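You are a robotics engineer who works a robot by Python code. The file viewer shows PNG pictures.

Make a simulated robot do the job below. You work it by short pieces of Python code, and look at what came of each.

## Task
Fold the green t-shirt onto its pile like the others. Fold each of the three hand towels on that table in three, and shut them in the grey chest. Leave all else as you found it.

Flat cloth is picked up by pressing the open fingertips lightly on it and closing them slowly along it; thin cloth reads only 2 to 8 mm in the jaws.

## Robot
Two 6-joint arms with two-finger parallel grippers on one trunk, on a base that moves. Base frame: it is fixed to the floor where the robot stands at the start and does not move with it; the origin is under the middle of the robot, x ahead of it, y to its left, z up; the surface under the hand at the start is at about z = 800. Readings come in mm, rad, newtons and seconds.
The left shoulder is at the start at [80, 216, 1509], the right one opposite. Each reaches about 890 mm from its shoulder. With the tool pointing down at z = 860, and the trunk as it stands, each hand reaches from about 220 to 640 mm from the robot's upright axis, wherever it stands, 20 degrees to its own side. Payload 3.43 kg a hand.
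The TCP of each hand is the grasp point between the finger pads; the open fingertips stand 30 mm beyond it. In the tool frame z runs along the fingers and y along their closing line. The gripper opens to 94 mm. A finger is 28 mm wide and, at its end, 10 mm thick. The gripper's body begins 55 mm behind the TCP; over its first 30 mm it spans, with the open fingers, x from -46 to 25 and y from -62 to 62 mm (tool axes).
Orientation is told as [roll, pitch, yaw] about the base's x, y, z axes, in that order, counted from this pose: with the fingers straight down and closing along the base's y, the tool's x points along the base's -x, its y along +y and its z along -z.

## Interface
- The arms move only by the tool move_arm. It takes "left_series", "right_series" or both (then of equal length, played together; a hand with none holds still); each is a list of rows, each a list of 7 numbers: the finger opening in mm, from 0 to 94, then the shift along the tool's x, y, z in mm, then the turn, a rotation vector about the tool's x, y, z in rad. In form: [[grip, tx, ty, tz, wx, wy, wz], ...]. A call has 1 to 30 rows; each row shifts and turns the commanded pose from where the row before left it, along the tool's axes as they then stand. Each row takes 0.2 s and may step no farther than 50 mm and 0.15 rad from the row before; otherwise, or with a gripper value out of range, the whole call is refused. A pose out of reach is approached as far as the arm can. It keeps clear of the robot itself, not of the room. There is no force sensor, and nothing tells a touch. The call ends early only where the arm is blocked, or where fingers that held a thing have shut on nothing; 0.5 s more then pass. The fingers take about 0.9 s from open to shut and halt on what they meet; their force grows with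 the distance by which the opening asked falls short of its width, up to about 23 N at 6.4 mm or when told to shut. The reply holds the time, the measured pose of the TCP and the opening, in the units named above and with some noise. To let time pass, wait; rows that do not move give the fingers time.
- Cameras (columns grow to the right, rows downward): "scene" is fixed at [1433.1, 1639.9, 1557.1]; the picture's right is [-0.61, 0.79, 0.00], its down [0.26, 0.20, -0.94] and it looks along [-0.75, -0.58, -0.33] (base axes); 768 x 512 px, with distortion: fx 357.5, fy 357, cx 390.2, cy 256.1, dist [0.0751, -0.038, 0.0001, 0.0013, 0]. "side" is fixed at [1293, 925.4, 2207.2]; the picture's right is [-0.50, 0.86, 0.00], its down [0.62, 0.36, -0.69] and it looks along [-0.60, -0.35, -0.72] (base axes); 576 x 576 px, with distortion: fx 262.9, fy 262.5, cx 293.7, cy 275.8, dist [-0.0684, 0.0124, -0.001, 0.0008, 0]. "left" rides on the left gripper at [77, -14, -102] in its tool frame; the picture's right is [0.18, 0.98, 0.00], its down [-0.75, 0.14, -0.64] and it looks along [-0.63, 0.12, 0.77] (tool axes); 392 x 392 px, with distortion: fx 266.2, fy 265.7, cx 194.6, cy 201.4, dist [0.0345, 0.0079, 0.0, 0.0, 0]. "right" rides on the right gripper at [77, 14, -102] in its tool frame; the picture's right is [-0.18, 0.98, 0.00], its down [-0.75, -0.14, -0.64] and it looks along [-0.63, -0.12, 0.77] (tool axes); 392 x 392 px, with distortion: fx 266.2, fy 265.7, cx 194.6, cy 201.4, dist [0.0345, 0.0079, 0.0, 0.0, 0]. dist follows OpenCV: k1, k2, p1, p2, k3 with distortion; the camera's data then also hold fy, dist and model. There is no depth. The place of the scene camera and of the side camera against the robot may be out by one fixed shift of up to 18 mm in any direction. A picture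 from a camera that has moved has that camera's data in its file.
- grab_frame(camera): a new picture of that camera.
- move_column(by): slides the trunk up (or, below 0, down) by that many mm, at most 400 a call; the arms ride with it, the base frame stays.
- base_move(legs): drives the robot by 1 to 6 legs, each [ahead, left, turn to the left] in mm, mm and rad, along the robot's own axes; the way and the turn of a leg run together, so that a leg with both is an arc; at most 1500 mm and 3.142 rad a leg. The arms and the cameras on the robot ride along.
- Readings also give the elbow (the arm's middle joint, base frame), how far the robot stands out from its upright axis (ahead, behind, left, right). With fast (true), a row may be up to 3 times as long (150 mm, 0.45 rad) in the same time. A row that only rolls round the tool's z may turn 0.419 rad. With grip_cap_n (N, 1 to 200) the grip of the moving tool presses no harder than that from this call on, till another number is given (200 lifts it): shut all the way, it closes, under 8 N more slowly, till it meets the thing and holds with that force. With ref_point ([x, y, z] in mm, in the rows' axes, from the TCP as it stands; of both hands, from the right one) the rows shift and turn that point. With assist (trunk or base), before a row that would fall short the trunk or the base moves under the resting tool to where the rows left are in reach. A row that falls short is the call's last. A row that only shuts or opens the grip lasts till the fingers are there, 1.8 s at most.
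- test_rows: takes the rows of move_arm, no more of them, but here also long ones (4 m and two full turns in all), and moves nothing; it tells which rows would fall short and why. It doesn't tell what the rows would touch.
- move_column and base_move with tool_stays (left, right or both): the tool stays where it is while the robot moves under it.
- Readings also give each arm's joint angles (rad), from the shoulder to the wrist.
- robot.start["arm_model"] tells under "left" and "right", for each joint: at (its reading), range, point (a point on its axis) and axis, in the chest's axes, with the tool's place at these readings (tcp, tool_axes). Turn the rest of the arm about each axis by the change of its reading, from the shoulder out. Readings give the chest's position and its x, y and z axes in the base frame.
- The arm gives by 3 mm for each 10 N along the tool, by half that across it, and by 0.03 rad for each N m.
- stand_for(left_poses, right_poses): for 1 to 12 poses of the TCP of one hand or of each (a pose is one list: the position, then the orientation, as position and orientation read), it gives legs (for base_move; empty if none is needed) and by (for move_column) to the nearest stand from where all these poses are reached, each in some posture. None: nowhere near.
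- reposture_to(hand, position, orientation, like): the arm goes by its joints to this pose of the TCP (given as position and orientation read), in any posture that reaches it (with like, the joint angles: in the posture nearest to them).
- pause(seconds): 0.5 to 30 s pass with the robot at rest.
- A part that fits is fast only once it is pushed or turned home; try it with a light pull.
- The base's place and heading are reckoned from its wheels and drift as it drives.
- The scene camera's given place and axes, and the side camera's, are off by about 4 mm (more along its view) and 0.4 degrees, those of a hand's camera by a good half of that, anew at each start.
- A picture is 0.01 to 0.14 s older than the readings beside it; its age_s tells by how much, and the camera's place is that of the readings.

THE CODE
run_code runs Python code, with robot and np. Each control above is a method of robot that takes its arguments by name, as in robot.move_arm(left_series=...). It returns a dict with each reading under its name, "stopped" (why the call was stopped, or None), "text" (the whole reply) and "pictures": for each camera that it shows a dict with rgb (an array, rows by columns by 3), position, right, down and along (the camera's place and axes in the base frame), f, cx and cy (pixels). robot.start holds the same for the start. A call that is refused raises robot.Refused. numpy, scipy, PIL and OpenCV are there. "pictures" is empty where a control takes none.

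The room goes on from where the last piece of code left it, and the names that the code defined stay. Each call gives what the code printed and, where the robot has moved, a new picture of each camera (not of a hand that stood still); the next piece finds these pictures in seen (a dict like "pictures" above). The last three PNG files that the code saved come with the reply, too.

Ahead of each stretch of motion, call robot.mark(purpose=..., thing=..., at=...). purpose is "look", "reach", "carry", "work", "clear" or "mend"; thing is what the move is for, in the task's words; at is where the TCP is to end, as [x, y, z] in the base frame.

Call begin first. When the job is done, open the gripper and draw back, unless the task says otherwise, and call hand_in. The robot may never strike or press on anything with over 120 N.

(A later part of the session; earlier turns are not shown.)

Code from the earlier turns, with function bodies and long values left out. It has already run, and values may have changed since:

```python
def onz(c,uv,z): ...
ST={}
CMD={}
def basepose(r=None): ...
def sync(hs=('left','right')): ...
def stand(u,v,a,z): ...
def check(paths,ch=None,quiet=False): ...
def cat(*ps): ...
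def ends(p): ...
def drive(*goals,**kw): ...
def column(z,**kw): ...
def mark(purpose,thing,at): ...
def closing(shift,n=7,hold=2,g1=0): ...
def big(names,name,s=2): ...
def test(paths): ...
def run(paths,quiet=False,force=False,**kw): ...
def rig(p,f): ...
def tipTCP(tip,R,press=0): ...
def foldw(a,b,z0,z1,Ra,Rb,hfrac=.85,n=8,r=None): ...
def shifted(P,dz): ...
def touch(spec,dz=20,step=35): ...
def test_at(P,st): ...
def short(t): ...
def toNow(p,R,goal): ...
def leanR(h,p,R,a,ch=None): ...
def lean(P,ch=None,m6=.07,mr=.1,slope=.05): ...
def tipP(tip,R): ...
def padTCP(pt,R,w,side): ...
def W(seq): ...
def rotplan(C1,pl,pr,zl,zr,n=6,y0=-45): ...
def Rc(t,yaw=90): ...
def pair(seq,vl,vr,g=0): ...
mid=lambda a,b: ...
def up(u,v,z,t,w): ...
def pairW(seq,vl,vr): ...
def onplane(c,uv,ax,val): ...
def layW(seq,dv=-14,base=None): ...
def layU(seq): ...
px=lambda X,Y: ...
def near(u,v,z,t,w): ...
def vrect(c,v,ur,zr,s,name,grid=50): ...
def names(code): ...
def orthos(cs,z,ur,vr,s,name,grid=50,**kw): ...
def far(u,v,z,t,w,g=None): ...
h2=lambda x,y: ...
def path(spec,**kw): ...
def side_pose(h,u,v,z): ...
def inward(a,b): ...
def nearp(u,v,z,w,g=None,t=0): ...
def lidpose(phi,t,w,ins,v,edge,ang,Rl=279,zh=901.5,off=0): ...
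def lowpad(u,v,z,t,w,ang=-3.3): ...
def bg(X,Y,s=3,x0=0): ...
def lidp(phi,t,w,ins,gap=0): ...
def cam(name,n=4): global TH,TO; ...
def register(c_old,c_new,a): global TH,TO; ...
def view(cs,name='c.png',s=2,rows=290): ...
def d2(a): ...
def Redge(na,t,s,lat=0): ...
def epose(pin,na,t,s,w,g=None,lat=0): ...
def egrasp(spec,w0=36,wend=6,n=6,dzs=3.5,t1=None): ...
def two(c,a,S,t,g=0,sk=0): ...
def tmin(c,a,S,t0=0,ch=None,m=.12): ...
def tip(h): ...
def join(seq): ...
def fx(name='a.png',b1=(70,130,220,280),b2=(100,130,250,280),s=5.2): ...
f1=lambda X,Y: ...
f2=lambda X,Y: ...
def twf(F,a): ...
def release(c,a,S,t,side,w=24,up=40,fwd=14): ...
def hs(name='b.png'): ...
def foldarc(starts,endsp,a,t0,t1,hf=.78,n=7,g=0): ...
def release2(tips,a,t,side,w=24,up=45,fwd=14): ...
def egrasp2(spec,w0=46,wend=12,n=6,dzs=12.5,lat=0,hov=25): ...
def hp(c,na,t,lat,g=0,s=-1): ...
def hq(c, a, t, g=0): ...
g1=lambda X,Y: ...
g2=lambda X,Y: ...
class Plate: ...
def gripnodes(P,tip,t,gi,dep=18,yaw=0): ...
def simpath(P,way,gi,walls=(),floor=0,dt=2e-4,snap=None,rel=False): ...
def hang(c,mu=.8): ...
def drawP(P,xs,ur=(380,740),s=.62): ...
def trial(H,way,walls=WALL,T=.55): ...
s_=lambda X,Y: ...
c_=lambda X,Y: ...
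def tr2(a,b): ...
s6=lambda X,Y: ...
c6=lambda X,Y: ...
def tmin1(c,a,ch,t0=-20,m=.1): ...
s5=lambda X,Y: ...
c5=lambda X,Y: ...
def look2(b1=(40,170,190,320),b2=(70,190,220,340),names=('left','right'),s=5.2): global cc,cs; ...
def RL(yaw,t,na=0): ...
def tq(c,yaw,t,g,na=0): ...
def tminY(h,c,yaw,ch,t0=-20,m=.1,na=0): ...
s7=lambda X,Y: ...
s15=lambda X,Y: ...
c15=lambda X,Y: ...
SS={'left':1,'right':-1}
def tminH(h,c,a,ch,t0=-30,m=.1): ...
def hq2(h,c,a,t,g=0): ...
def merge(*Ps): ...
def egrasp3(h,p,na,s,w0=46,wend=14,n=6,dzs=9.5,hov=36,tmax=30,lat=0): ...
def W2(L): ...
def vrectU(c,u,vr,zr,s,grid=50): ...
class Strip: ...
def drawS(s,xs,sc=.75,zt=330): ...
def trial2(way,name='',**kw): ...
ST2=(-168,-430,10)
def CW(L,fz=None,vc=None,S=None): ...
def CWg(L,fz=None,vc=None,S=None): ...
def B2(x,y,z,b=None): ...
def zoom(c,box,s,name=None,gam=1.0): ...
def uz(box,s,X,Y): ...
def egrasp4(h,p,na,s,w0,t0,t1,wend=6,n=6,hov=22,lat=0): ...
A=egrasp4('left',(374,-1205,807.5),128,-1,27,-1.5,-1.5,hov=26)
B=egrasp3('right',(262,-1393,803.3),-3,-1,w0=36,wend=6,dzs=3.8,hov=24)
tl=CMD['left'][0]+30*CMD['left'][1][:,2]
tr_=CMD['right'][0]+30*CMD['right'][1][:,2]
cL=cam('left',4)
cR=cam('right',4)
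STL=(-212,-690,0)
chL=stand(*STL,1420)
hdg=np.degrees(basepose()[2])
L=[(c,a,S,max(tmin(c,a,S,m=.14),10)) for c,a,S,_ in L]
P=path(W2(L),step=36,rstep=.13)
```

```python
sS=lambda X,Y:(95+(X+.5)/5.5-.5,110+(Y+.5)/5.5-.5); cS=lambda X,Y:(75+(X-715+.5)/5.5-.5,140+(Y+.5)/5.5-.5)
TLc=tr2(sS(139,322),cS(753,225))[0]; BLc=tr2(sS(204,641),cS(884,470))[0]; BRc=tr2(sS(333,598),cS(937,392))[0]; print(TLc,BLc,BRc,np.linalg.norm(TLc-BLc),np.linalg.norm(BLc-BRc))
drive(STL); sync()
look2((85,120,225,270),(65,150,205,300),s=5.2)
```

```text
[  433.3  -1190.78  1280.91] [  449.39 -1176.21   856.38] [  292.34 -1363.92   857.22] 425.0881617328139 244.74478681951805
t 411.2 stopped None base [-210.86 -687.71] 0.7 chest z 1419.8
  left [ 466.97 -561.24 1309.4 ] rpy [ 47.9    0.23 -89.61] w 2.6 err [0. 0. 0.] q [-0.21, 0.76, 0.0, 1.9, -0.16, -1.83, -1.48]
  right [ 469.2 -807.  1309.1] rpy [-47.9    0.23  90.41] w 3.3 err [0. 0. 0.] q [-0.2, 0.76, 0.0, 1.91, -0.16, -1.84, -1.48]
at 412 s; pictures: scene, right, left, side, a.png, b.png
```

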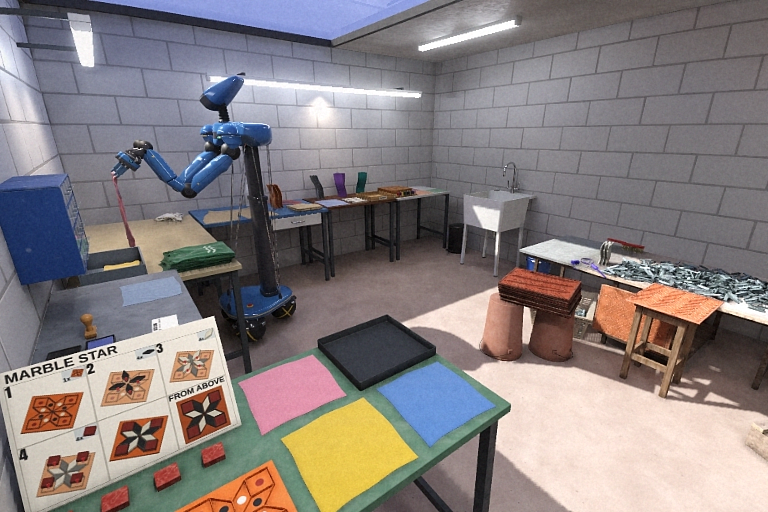

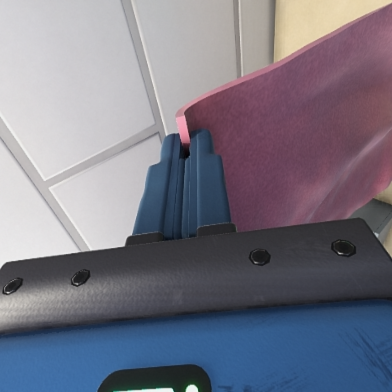

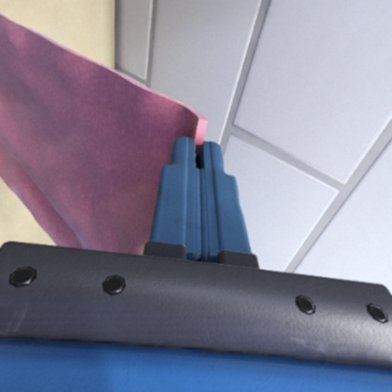

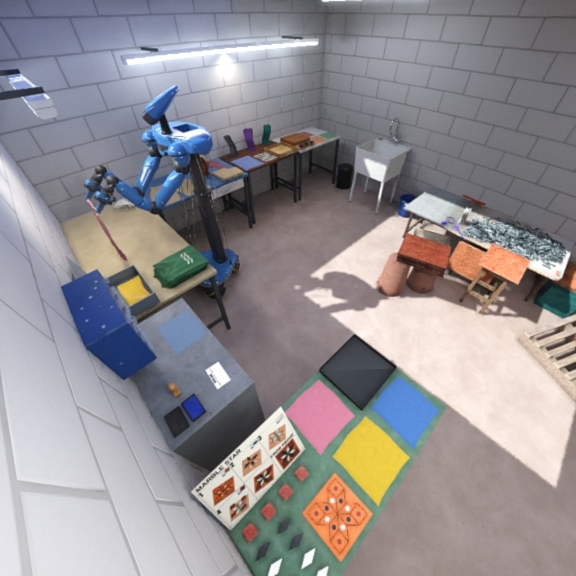

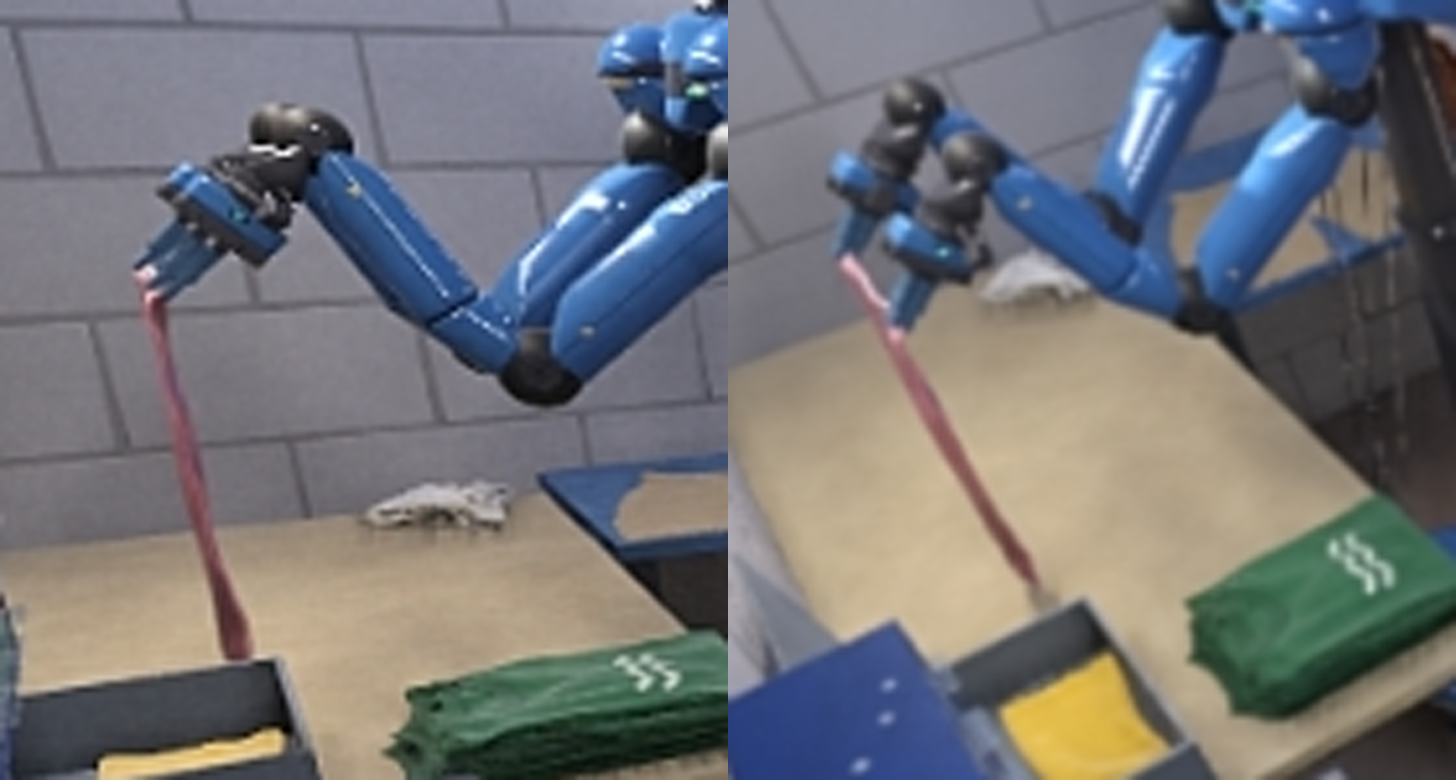

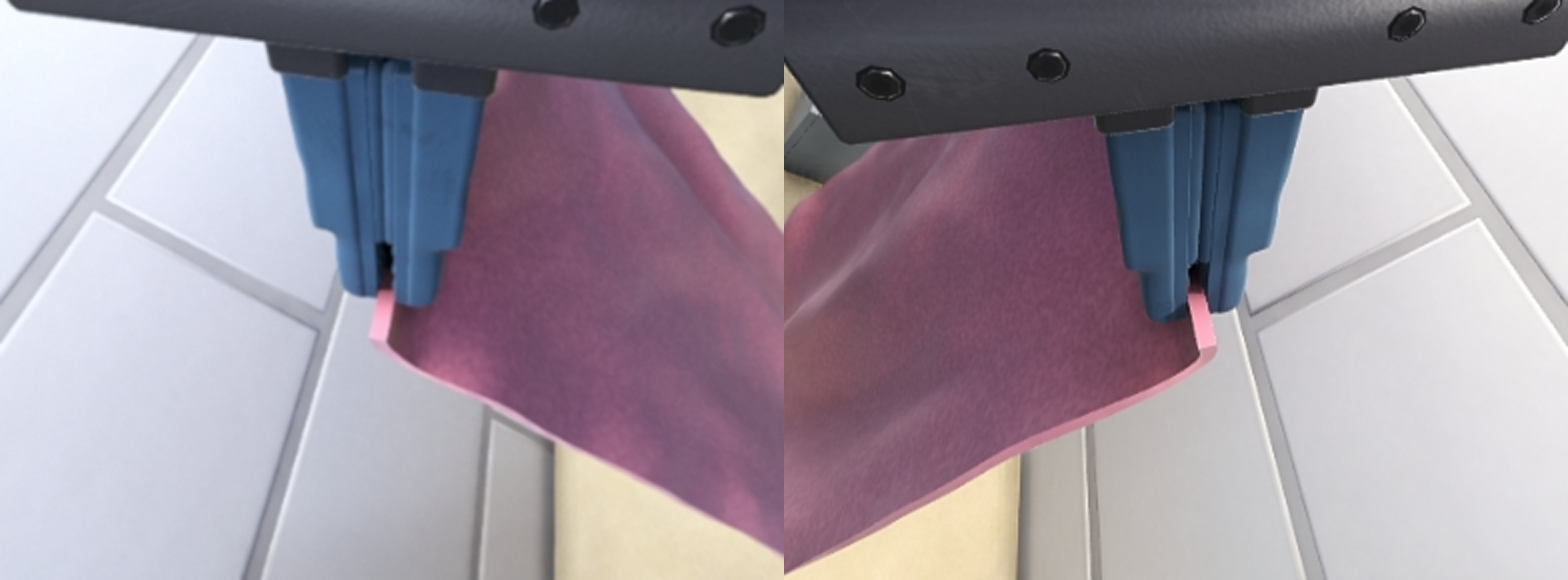

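```python
VL=-686; S_=250
def TW(L,S=None,vc=None): return {h:[two((l[0],VL if vc is None else vc,800+l[1]),0,S or S_,l[2],l[3] if len(l)>3 else 0)[h] for l in L] for h in SS}
P=path(TW([(530,470,38),(538,445,33),(515,415,33),(400,300,31),(280,185,24),(180,92,20),(125,42,20),(98,18,22)]),step=34,rstep=.12); check(P); run(P)
look2((100,190,240,300),(85,200,225,310),s=5.5)
cL=cam('left',6); cR=cam('right',6); orthos([cL,cR],803,(40,400),(-880,-490),1.9,'c.png',50)
```

```text
left 22 rows {'q6': (0.14, 5)} elbow z 1056
right 22 rows {'q6': (0.13, 5)} elbow z 1055
arm gap 247 at 0
t 420.1 stopped None base [-210.95 -687.43] 0.7 chest z 1419.8
  left [  86.4  -561.04  845.6 ] rpy [ 22.12  -0.29 -89.79] w 2.6 err [-0.36 -0.04 -0.22] q [-0.58, -0.52, 0.0, 2.05, -0.22, -1.2, -0.96]
  right [  86.75 -809.81  846.8 ] rpy [-22.29   0.    89.89] w 3.3 err [-0.01  1.19  0.98] q [-0.58, -0.53, 0.0, 2.05, -0.23, -1.2, -0.93]
at 420 s; pictures: scene, right, left, side, a.png, b.png, c.png
```

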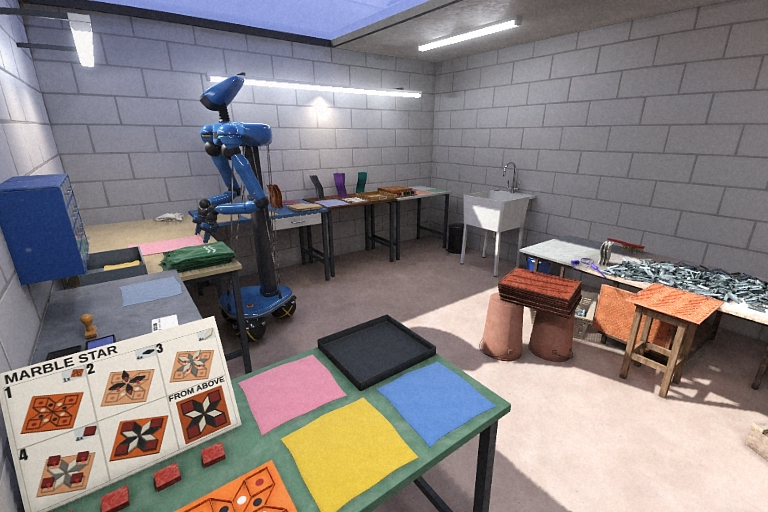

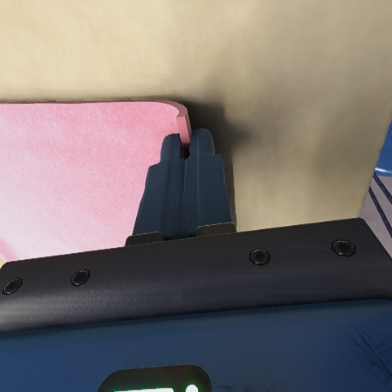

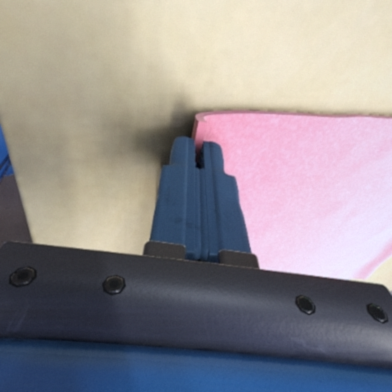

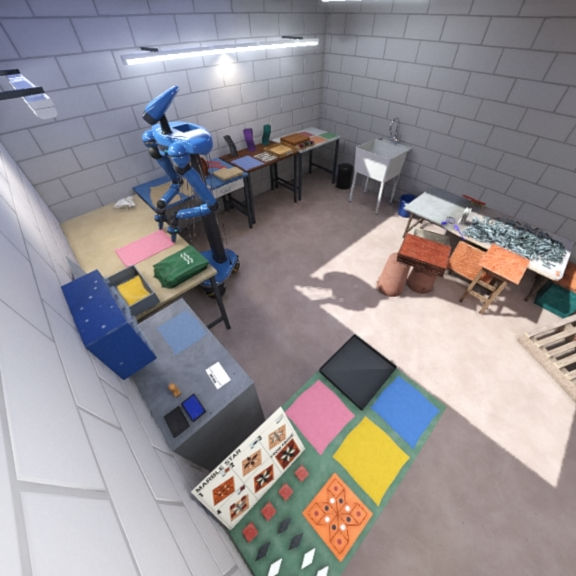

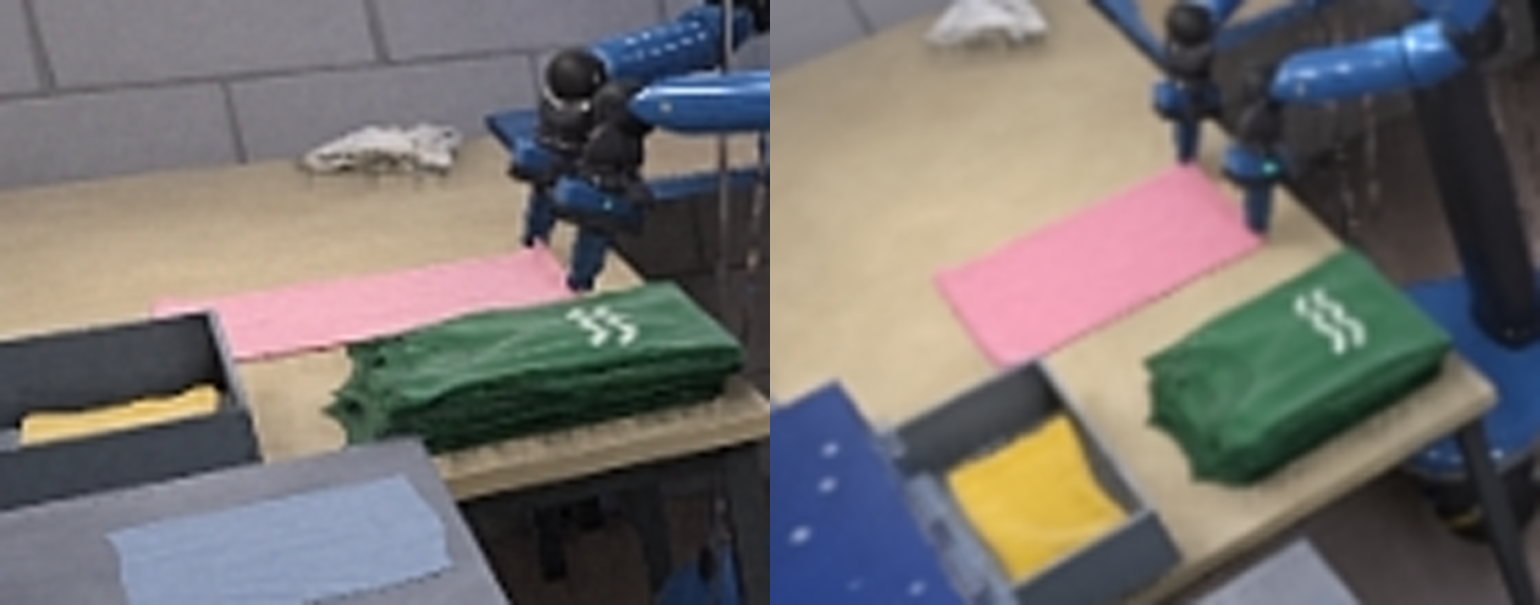

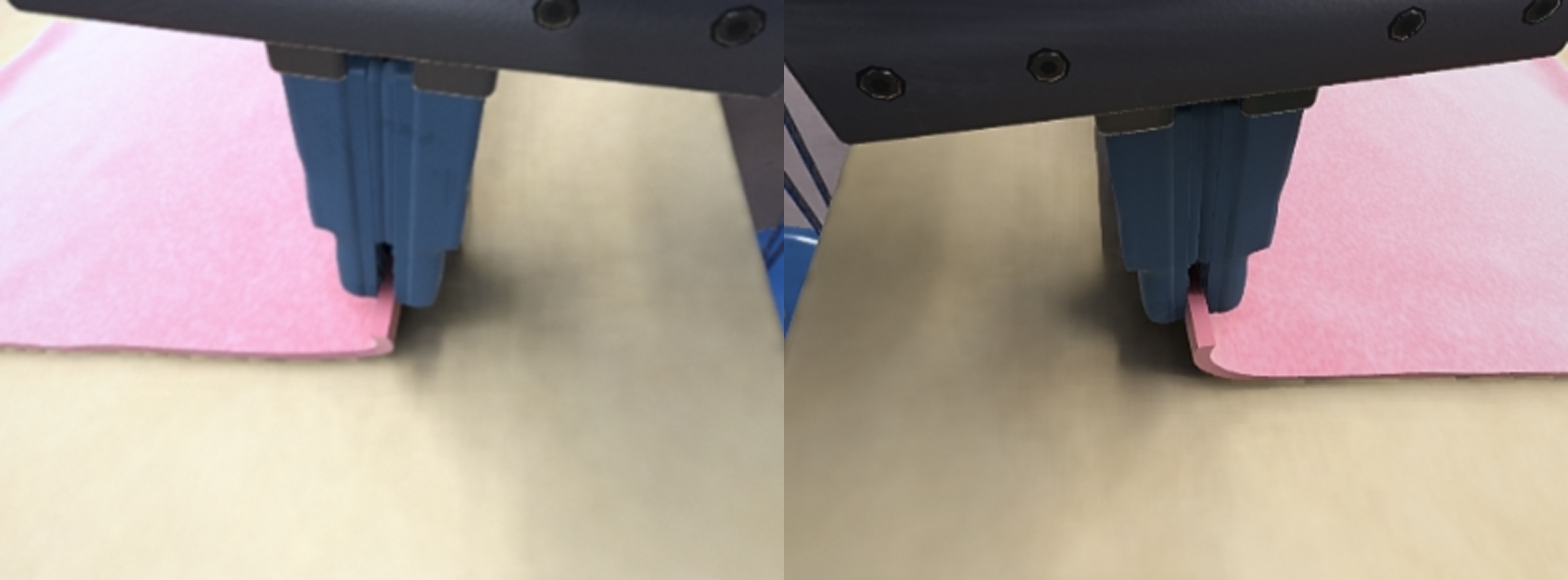

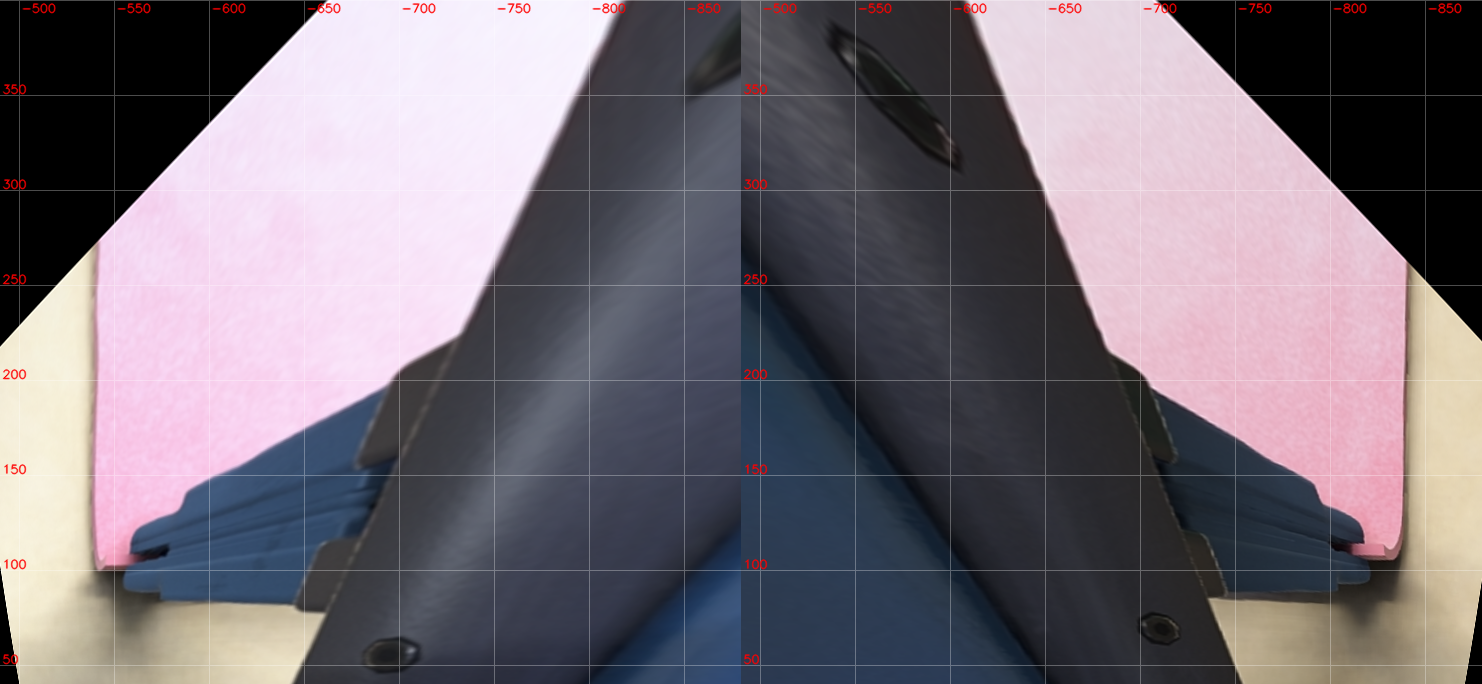

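```python
mark('reach','pink hand towel',(232,-688,833))
O=release((98,VL,818),0,250,22,-1,w=24,up=32,fwd=10)
Pm=path(TW([(150,72,2,38),(222,55,0,40)],S=215,vc=-688),starts=ends(O),step=34)
P=cat(O,Pm); check(P); run(P)
cL=cam('left',6); cR=cam('right',6); orthos([cL,cR],803,(40,420),(-880,-490),1.9,'c.png',50)
cs=cam('scene',12); cc=cam('side',12); orthos([cs,cc],803,(20,600),(-900,-480),1.4,'a.png',50)
```

```text
left 11 rows {'q6': (0.19, 8)} elbow z 1056
right 11 rows {'q6': (0.19, 8)} elbow z 1056
arm gap 215 at 8
t 423.1 stopped None base [-211.05 -687.46] 0.7 chest z 1419.8
  left [ 221.94 -580.87  884.8 ] rpy [  0.     0.11 -89.79] w 40.6 err [-0.06 -0.37 -0.2 ] q [-0.32, 0.04, 0.0, 1.74, -0.0, -1.78, -1.26]
  right [ 222.05 -794.66  886.3 ] rpy [-0.17  0.11 90.12] w 40.3 err [0.05 0.84 1.3 ] q [-0.29, 0.03, 0.0, 1.76, -0.0, -1.78, -1.28]
at 423 s; pictures: scene, right, left, side, c.png, a.png
```

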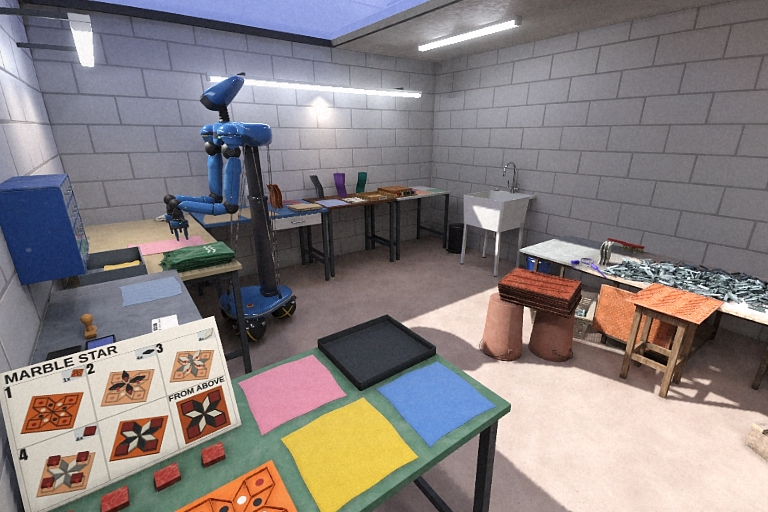

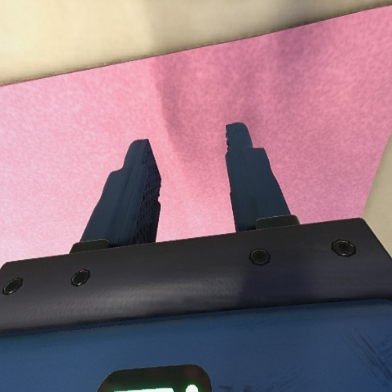

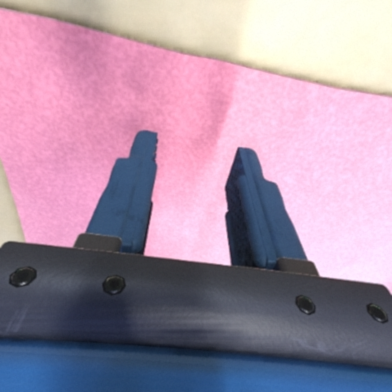

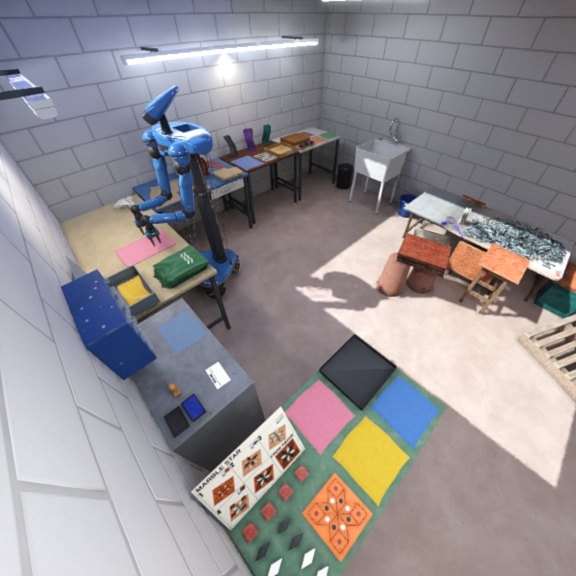

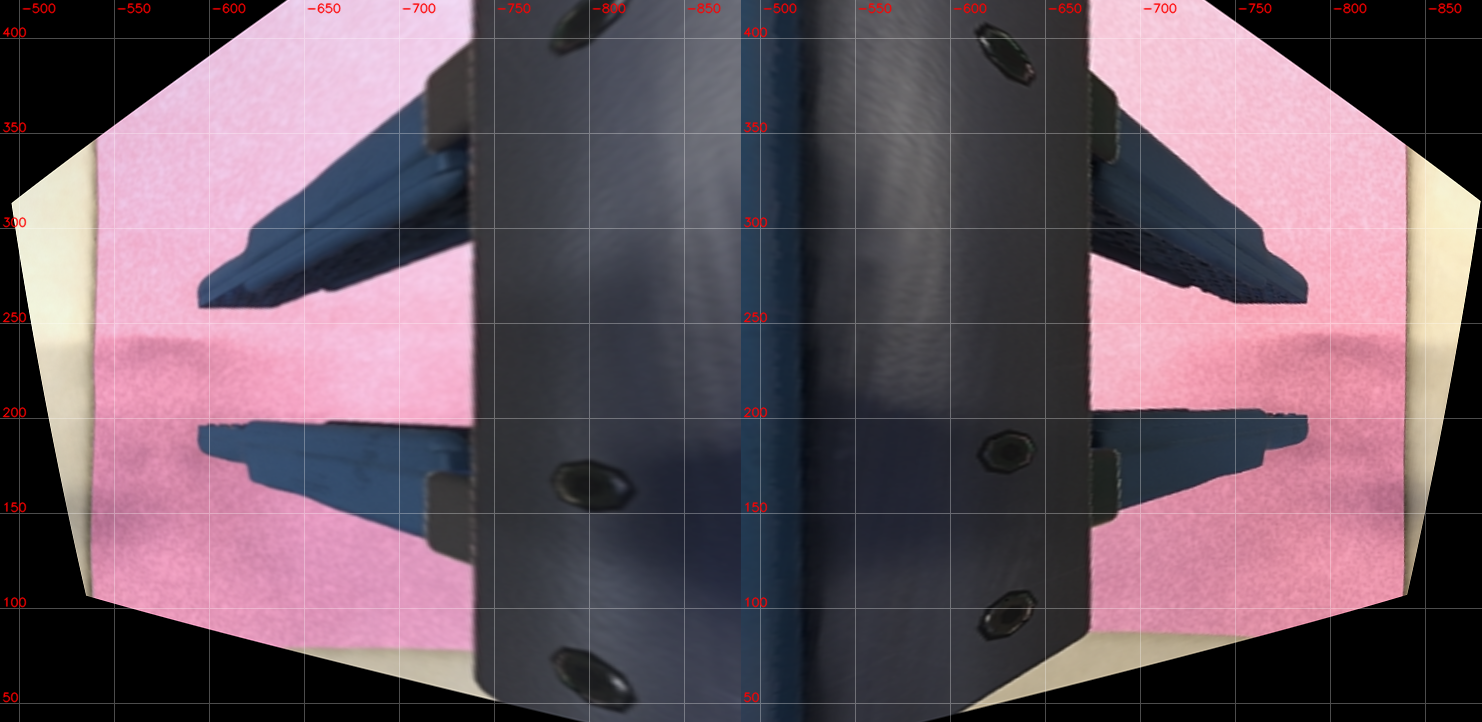

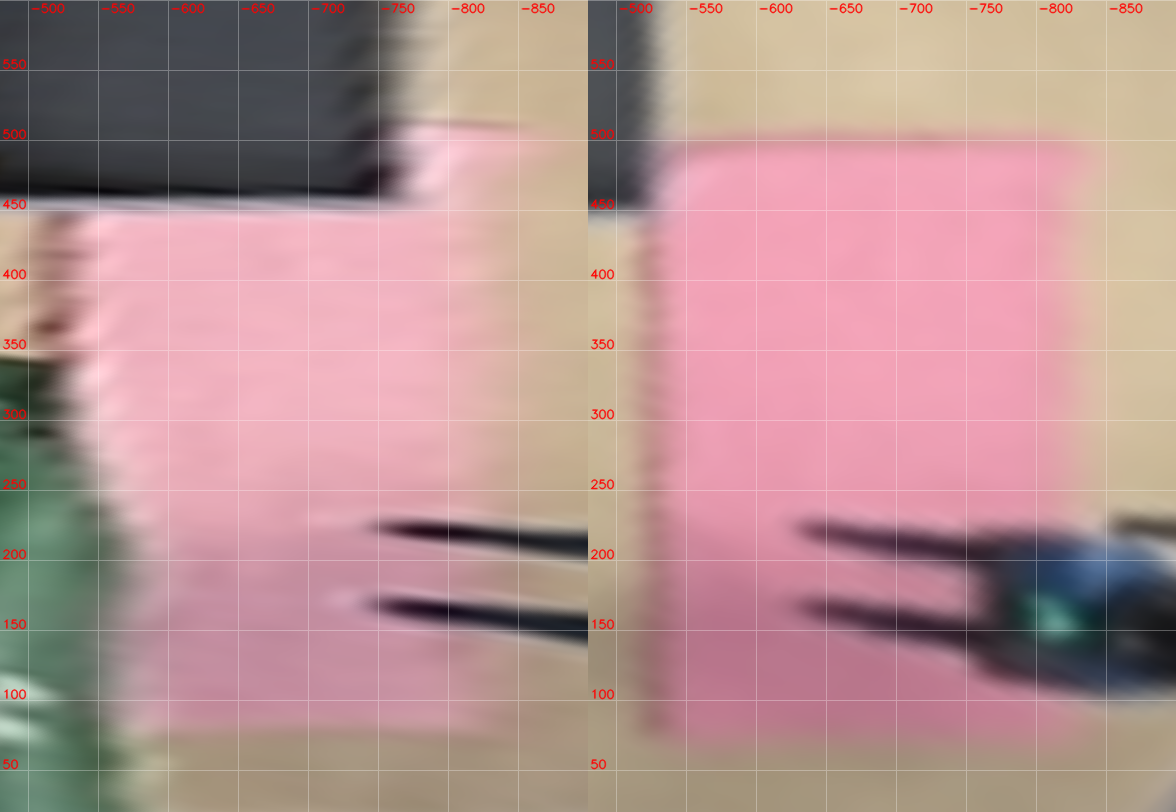

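```python
sync(); VL=-689.5; S_=215
P=path(TW([(228,20,0,40),(228,1.8,0,40)]),step=12)
C=TW([(228,1.8,0,g) for g in (34,27,20,13,6,0,0,0)])
run(cat(P,C))
cL=cam('left',4); cR=cam('right',4); view([cL,cR],'a.png',2,rows=290)
```

```text
t 429.4 stopped None base [-210.95 -687.43] 0.7 chest z 1419.9
  left [ 228.79 -582.25  834.  ] rpy [  0.29  -0.29 -90.19] w 4.3 err [ 0.79 -0.25  2.2 ] q [-0.31, 0.06, 0.0, 1.56, 0.0, -1.61, -1.28]
  right [ 227.78 -796.5   833.7 ] rpy [-0.17  0.   90.12] w 4.6 err [-0.22  0.5   1.9 ] q [-0.28, 0.04, 0.0, 1.58, -0.0, -1.62, -1.28]
at 429 s; pictures: scene, right, left, side, a.png
```

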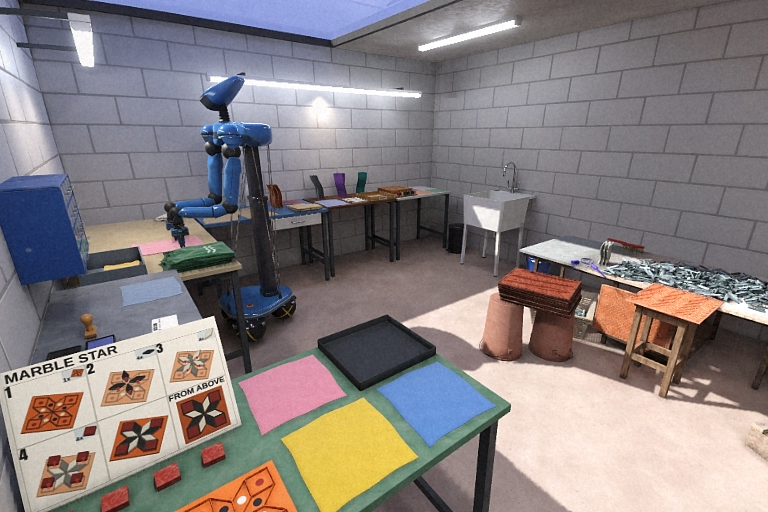

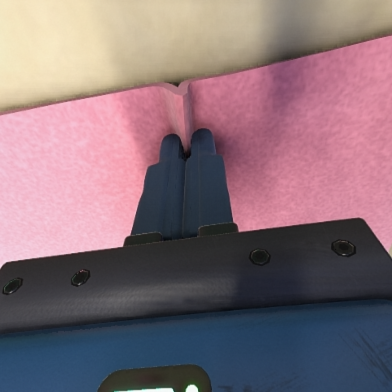

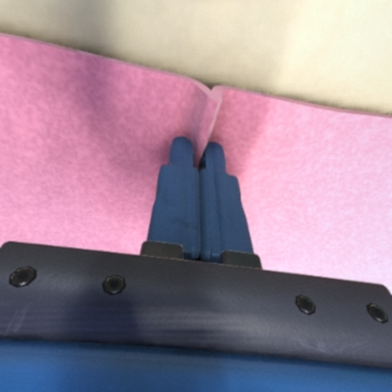

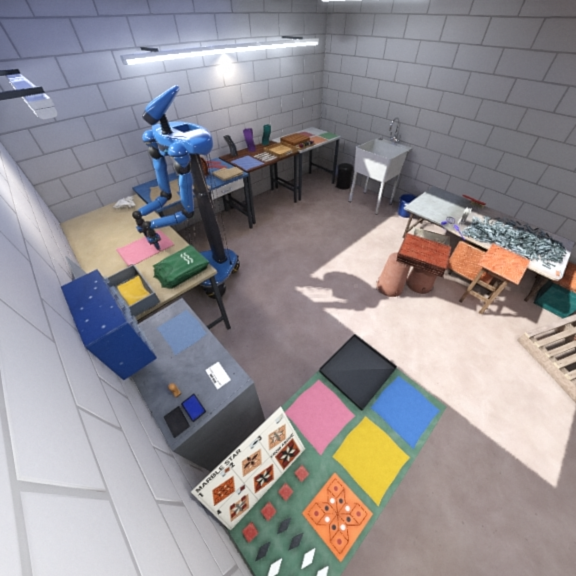

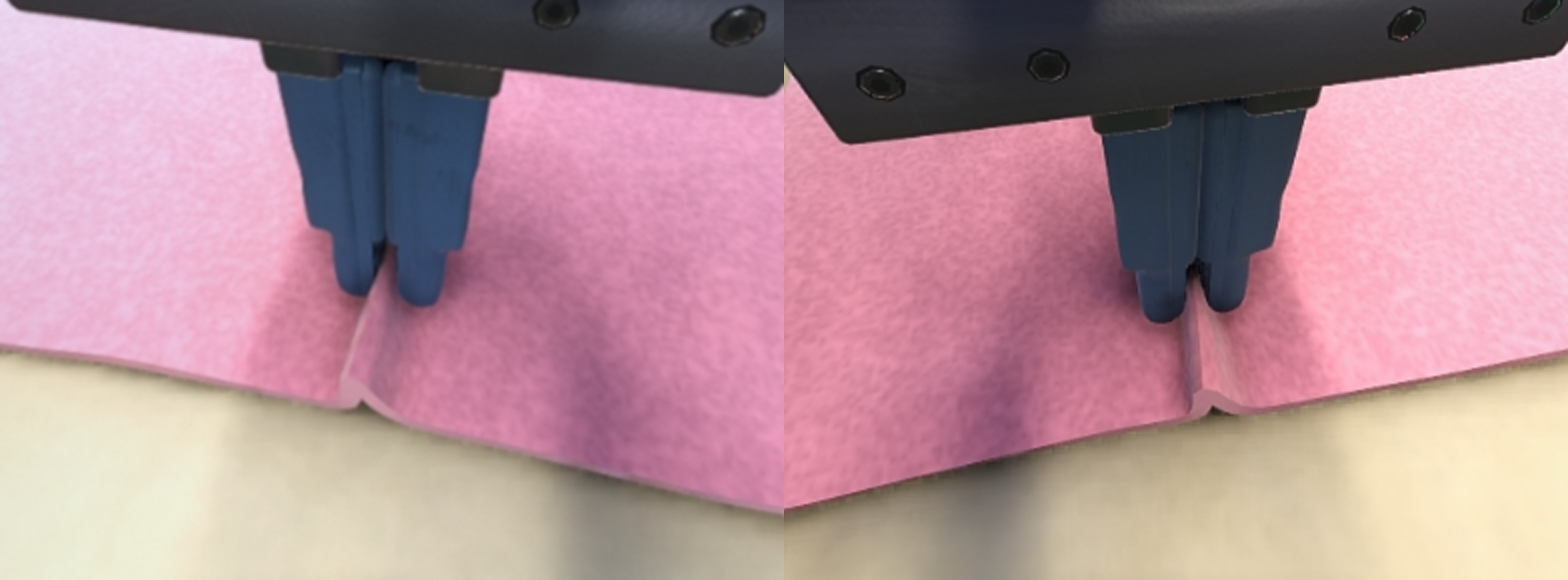

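```python
mark('carry','pink hand towel',(520,-228,1150))
hdg=np.degrees(basepose()[2]); cA=B2(727,77,1228)
L=[((232,VL,840),0,S_,0),((280,VL,930),0,S_,6),((370,VL+10,1030),-2,S_,None),((455,VL+40,1130),-6,S_,None),(cA,hdg-10,S_,None)]
L=[(c,a,S,t if t is not None else tmin(c,a,S,m=.14)) for c,a,S,t in L]; print([l[3] for l in L])
P=path(W2(L),step=34,rstep=.12); check(P); run(P)
cL=cam('left',4); cR=cam('right',4); view([cL,cR],'c.png',2,rows=290)
if min(ST['r'][h+'_grip_width'] for h in SS)>2.5:
    drive(ST2); sync()
look2((60,160,200,300),(75,195,215,335),s=5.5)
```

```text
[0, 6, np.float64(22.0), np.float64(30.0), np.float64(36.0)]
left 17 rows {'q6': (0.12, 4)} elbow z 1061
right 17 rows {'q6': (0.12, 5)} elbow z 1060
arm gap 214 at 16
t 433.3 stopped None base [-210.98 -687.33] 0.7 chest z 1419.8
  left [ 514.96 -491.24 1252.  ] rpy [ 36.21  -0.29 -99.41] w 4.3 err [-0.12  1.59 -0.27] q [-0.01, 0.83, 0.0, 1.6, 0.1, -1.8, -1.68]
  right [ 481.42 -705.16 1251.5 ] rpy [-35.81   0.    80.38] w 4.3 err [ 1.14 -0.17 -0.77] q [-0.4, 0.84, 0.0, 1.56, -0.34, -1.85, -1.18]
t 436.1 stopped None base [-168.12 -429.91] 10.3 chest z 1419.8
  left [ 515.2  -117.68 1251.4 ] rpy [ 36.1   -0.4  -90.02] w 4.3 err [0. 0. 0.] q [-0.01, 0.83, 0.0, 1.6, 0.1, -1.8, -1.68]
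  right [ 517.33 -333.87 1251.  ] rpy [-35.81   0.    89.89] w 4.3 err [0. 0. 0.] q [-0.4, 0.84, 0.0, 1.57, -0.34, -1.85, -1.18]
at 437 s; pictures: scene, right, left, side, c.png, a.png, b.png
```

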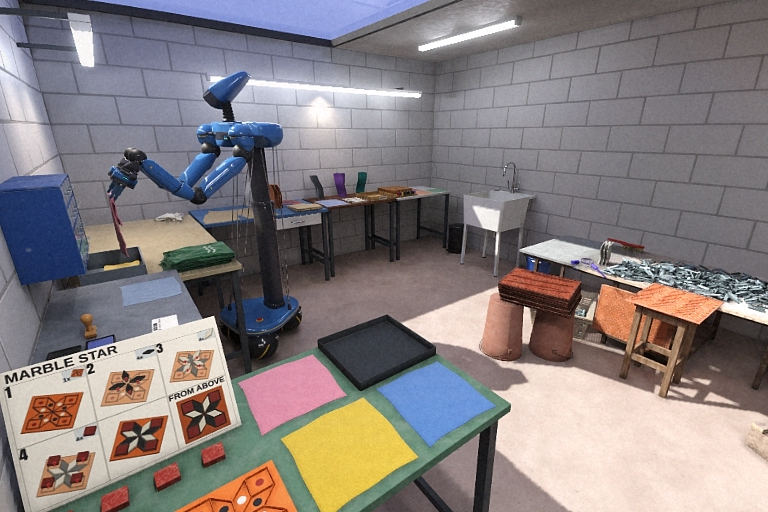

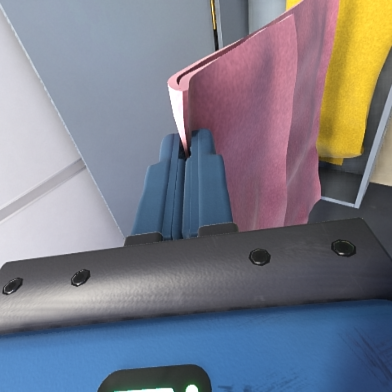

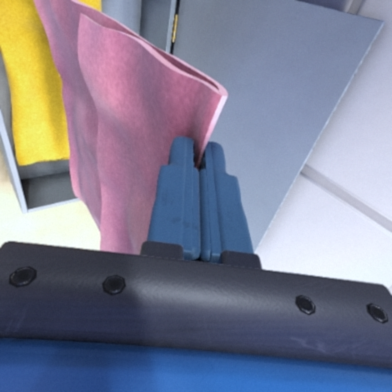

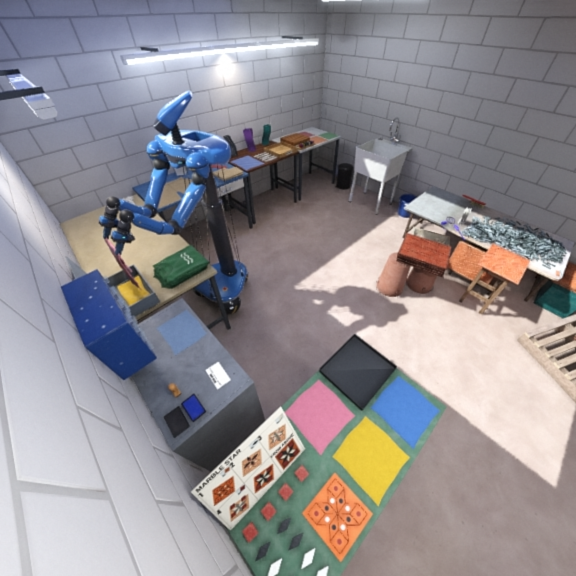

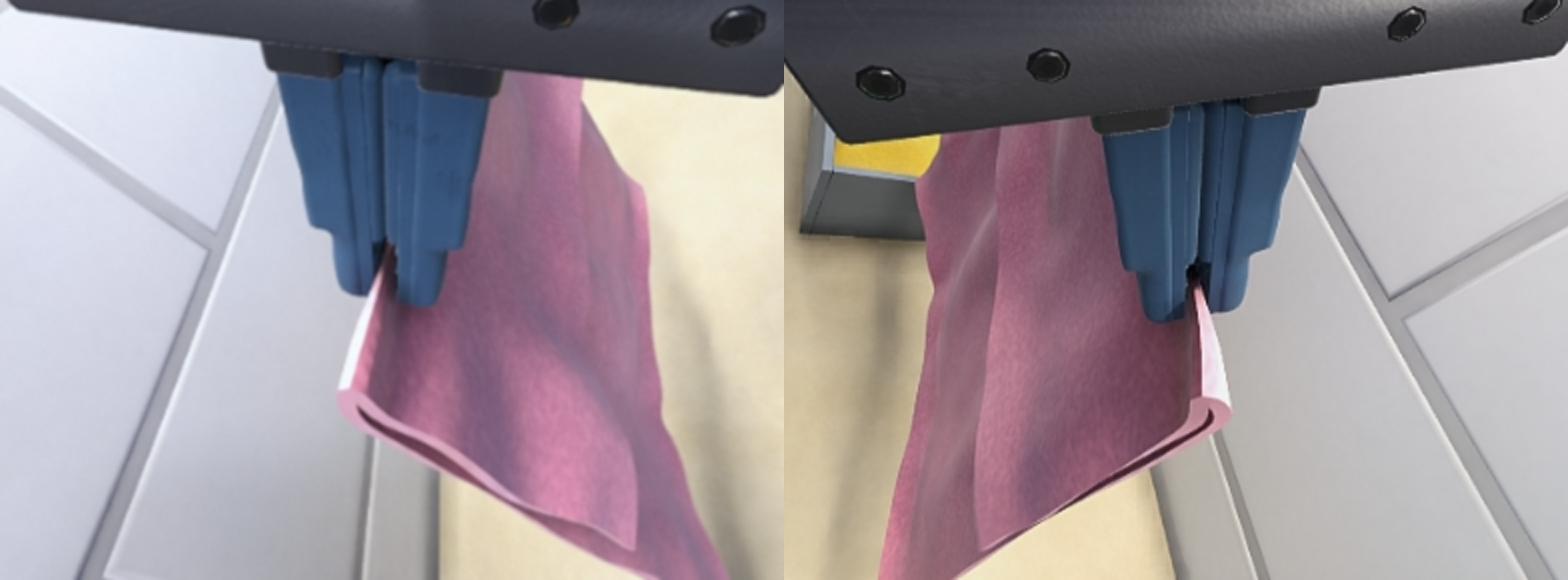

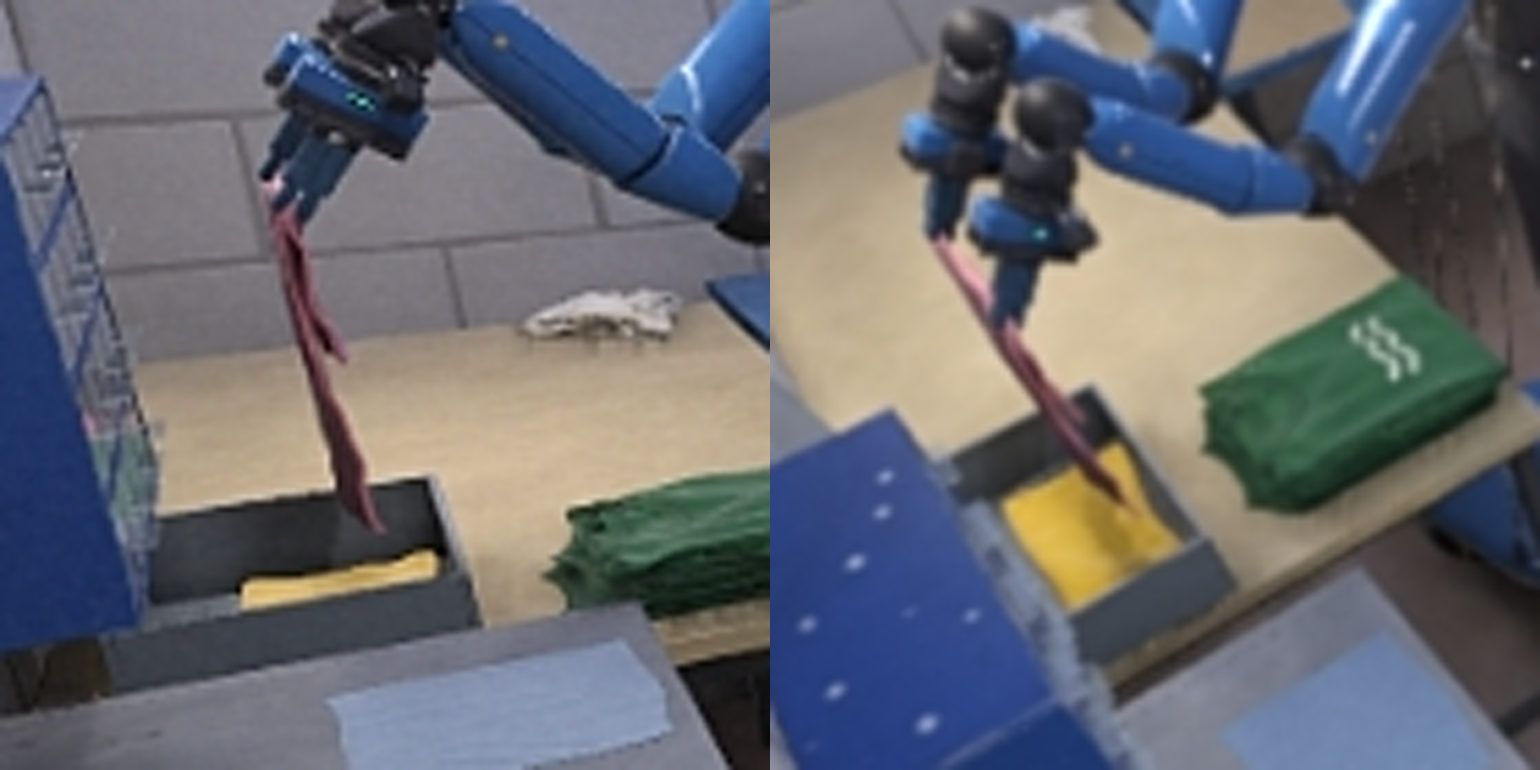

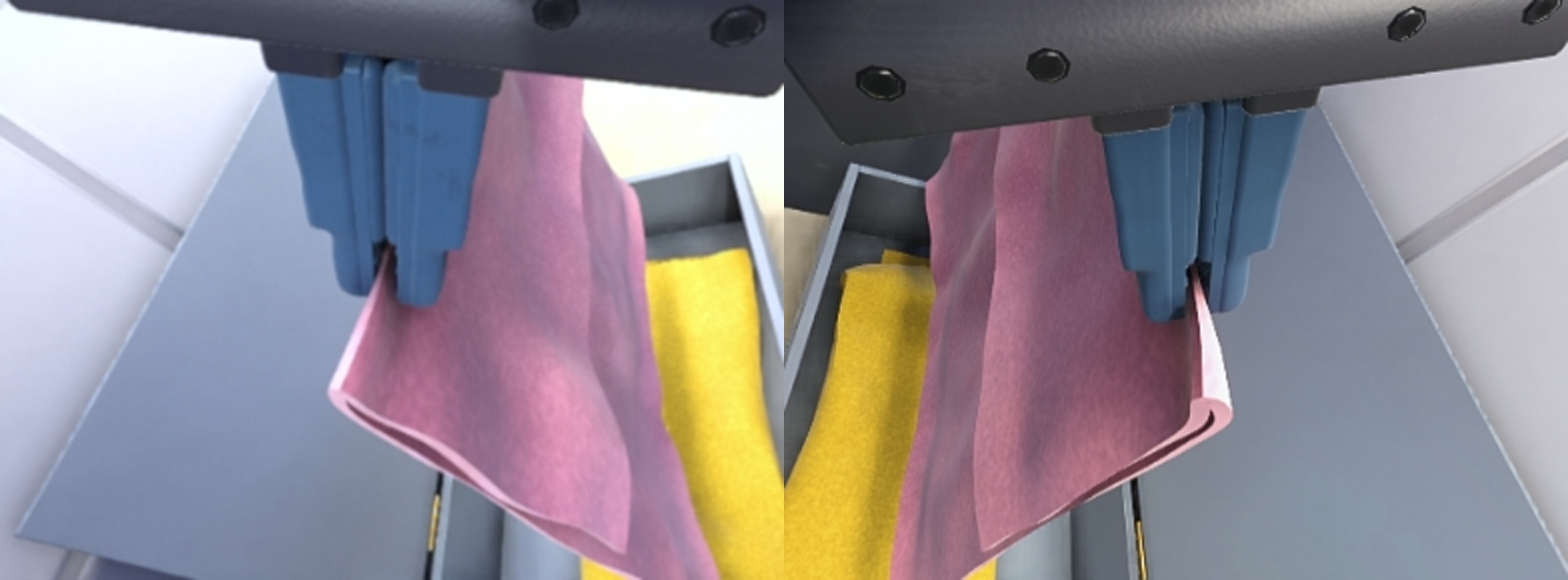

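```python
cL=cam('left',8); cR=cam('right',8); cs=cam('scene',12); cc=cam('side',12)
sS=lambda X,Y:(60+(X+.5)/5.5-.5,160+(Y+.5)/5.5-.5)
print('crest',onplane(cs,sS(288,210),1,-68),'flap',onplane(cs,sS(345,360),1,-68),'bottom',onplane(cs,sS(383,531),1,-72))
print('flap L',onplane(cL,bg(625,553,2),1,-77),'flap R',onplane(cR,bg(982,550,2,784),1,-375))
print('rim FR',onz(cL,bg(735,157,2),900),'rim FL',onz(cR,bg(853,167,2,784),900))
print('lid corner L',onplane(cL,bg(17,538,2),1,-36))
orthos([cL,cR],820,(440,740),(-430,-20),1.85,'c.png',50)
fx('a.png',(95,245,155,285),(110,268,160,308),14)
```

```text
crest [[ 517.64  -68.   1237.41]] flap [[ 505.47  -68.   1100.58]] bottom [[509.92 -72.   936.73]]
flap L [[ 512.79  -77.   1111.42]] flap R [[ 542.12 -375.   1068.2 ]]
rim FR [[ 460.02 -413.29  900.  ]] rim FL [[476.5  -51.92 900.  ]]
lid corner L [[-257.68  -36.   1632.12]]
at 438 s; pictures: c.png, a.png
```

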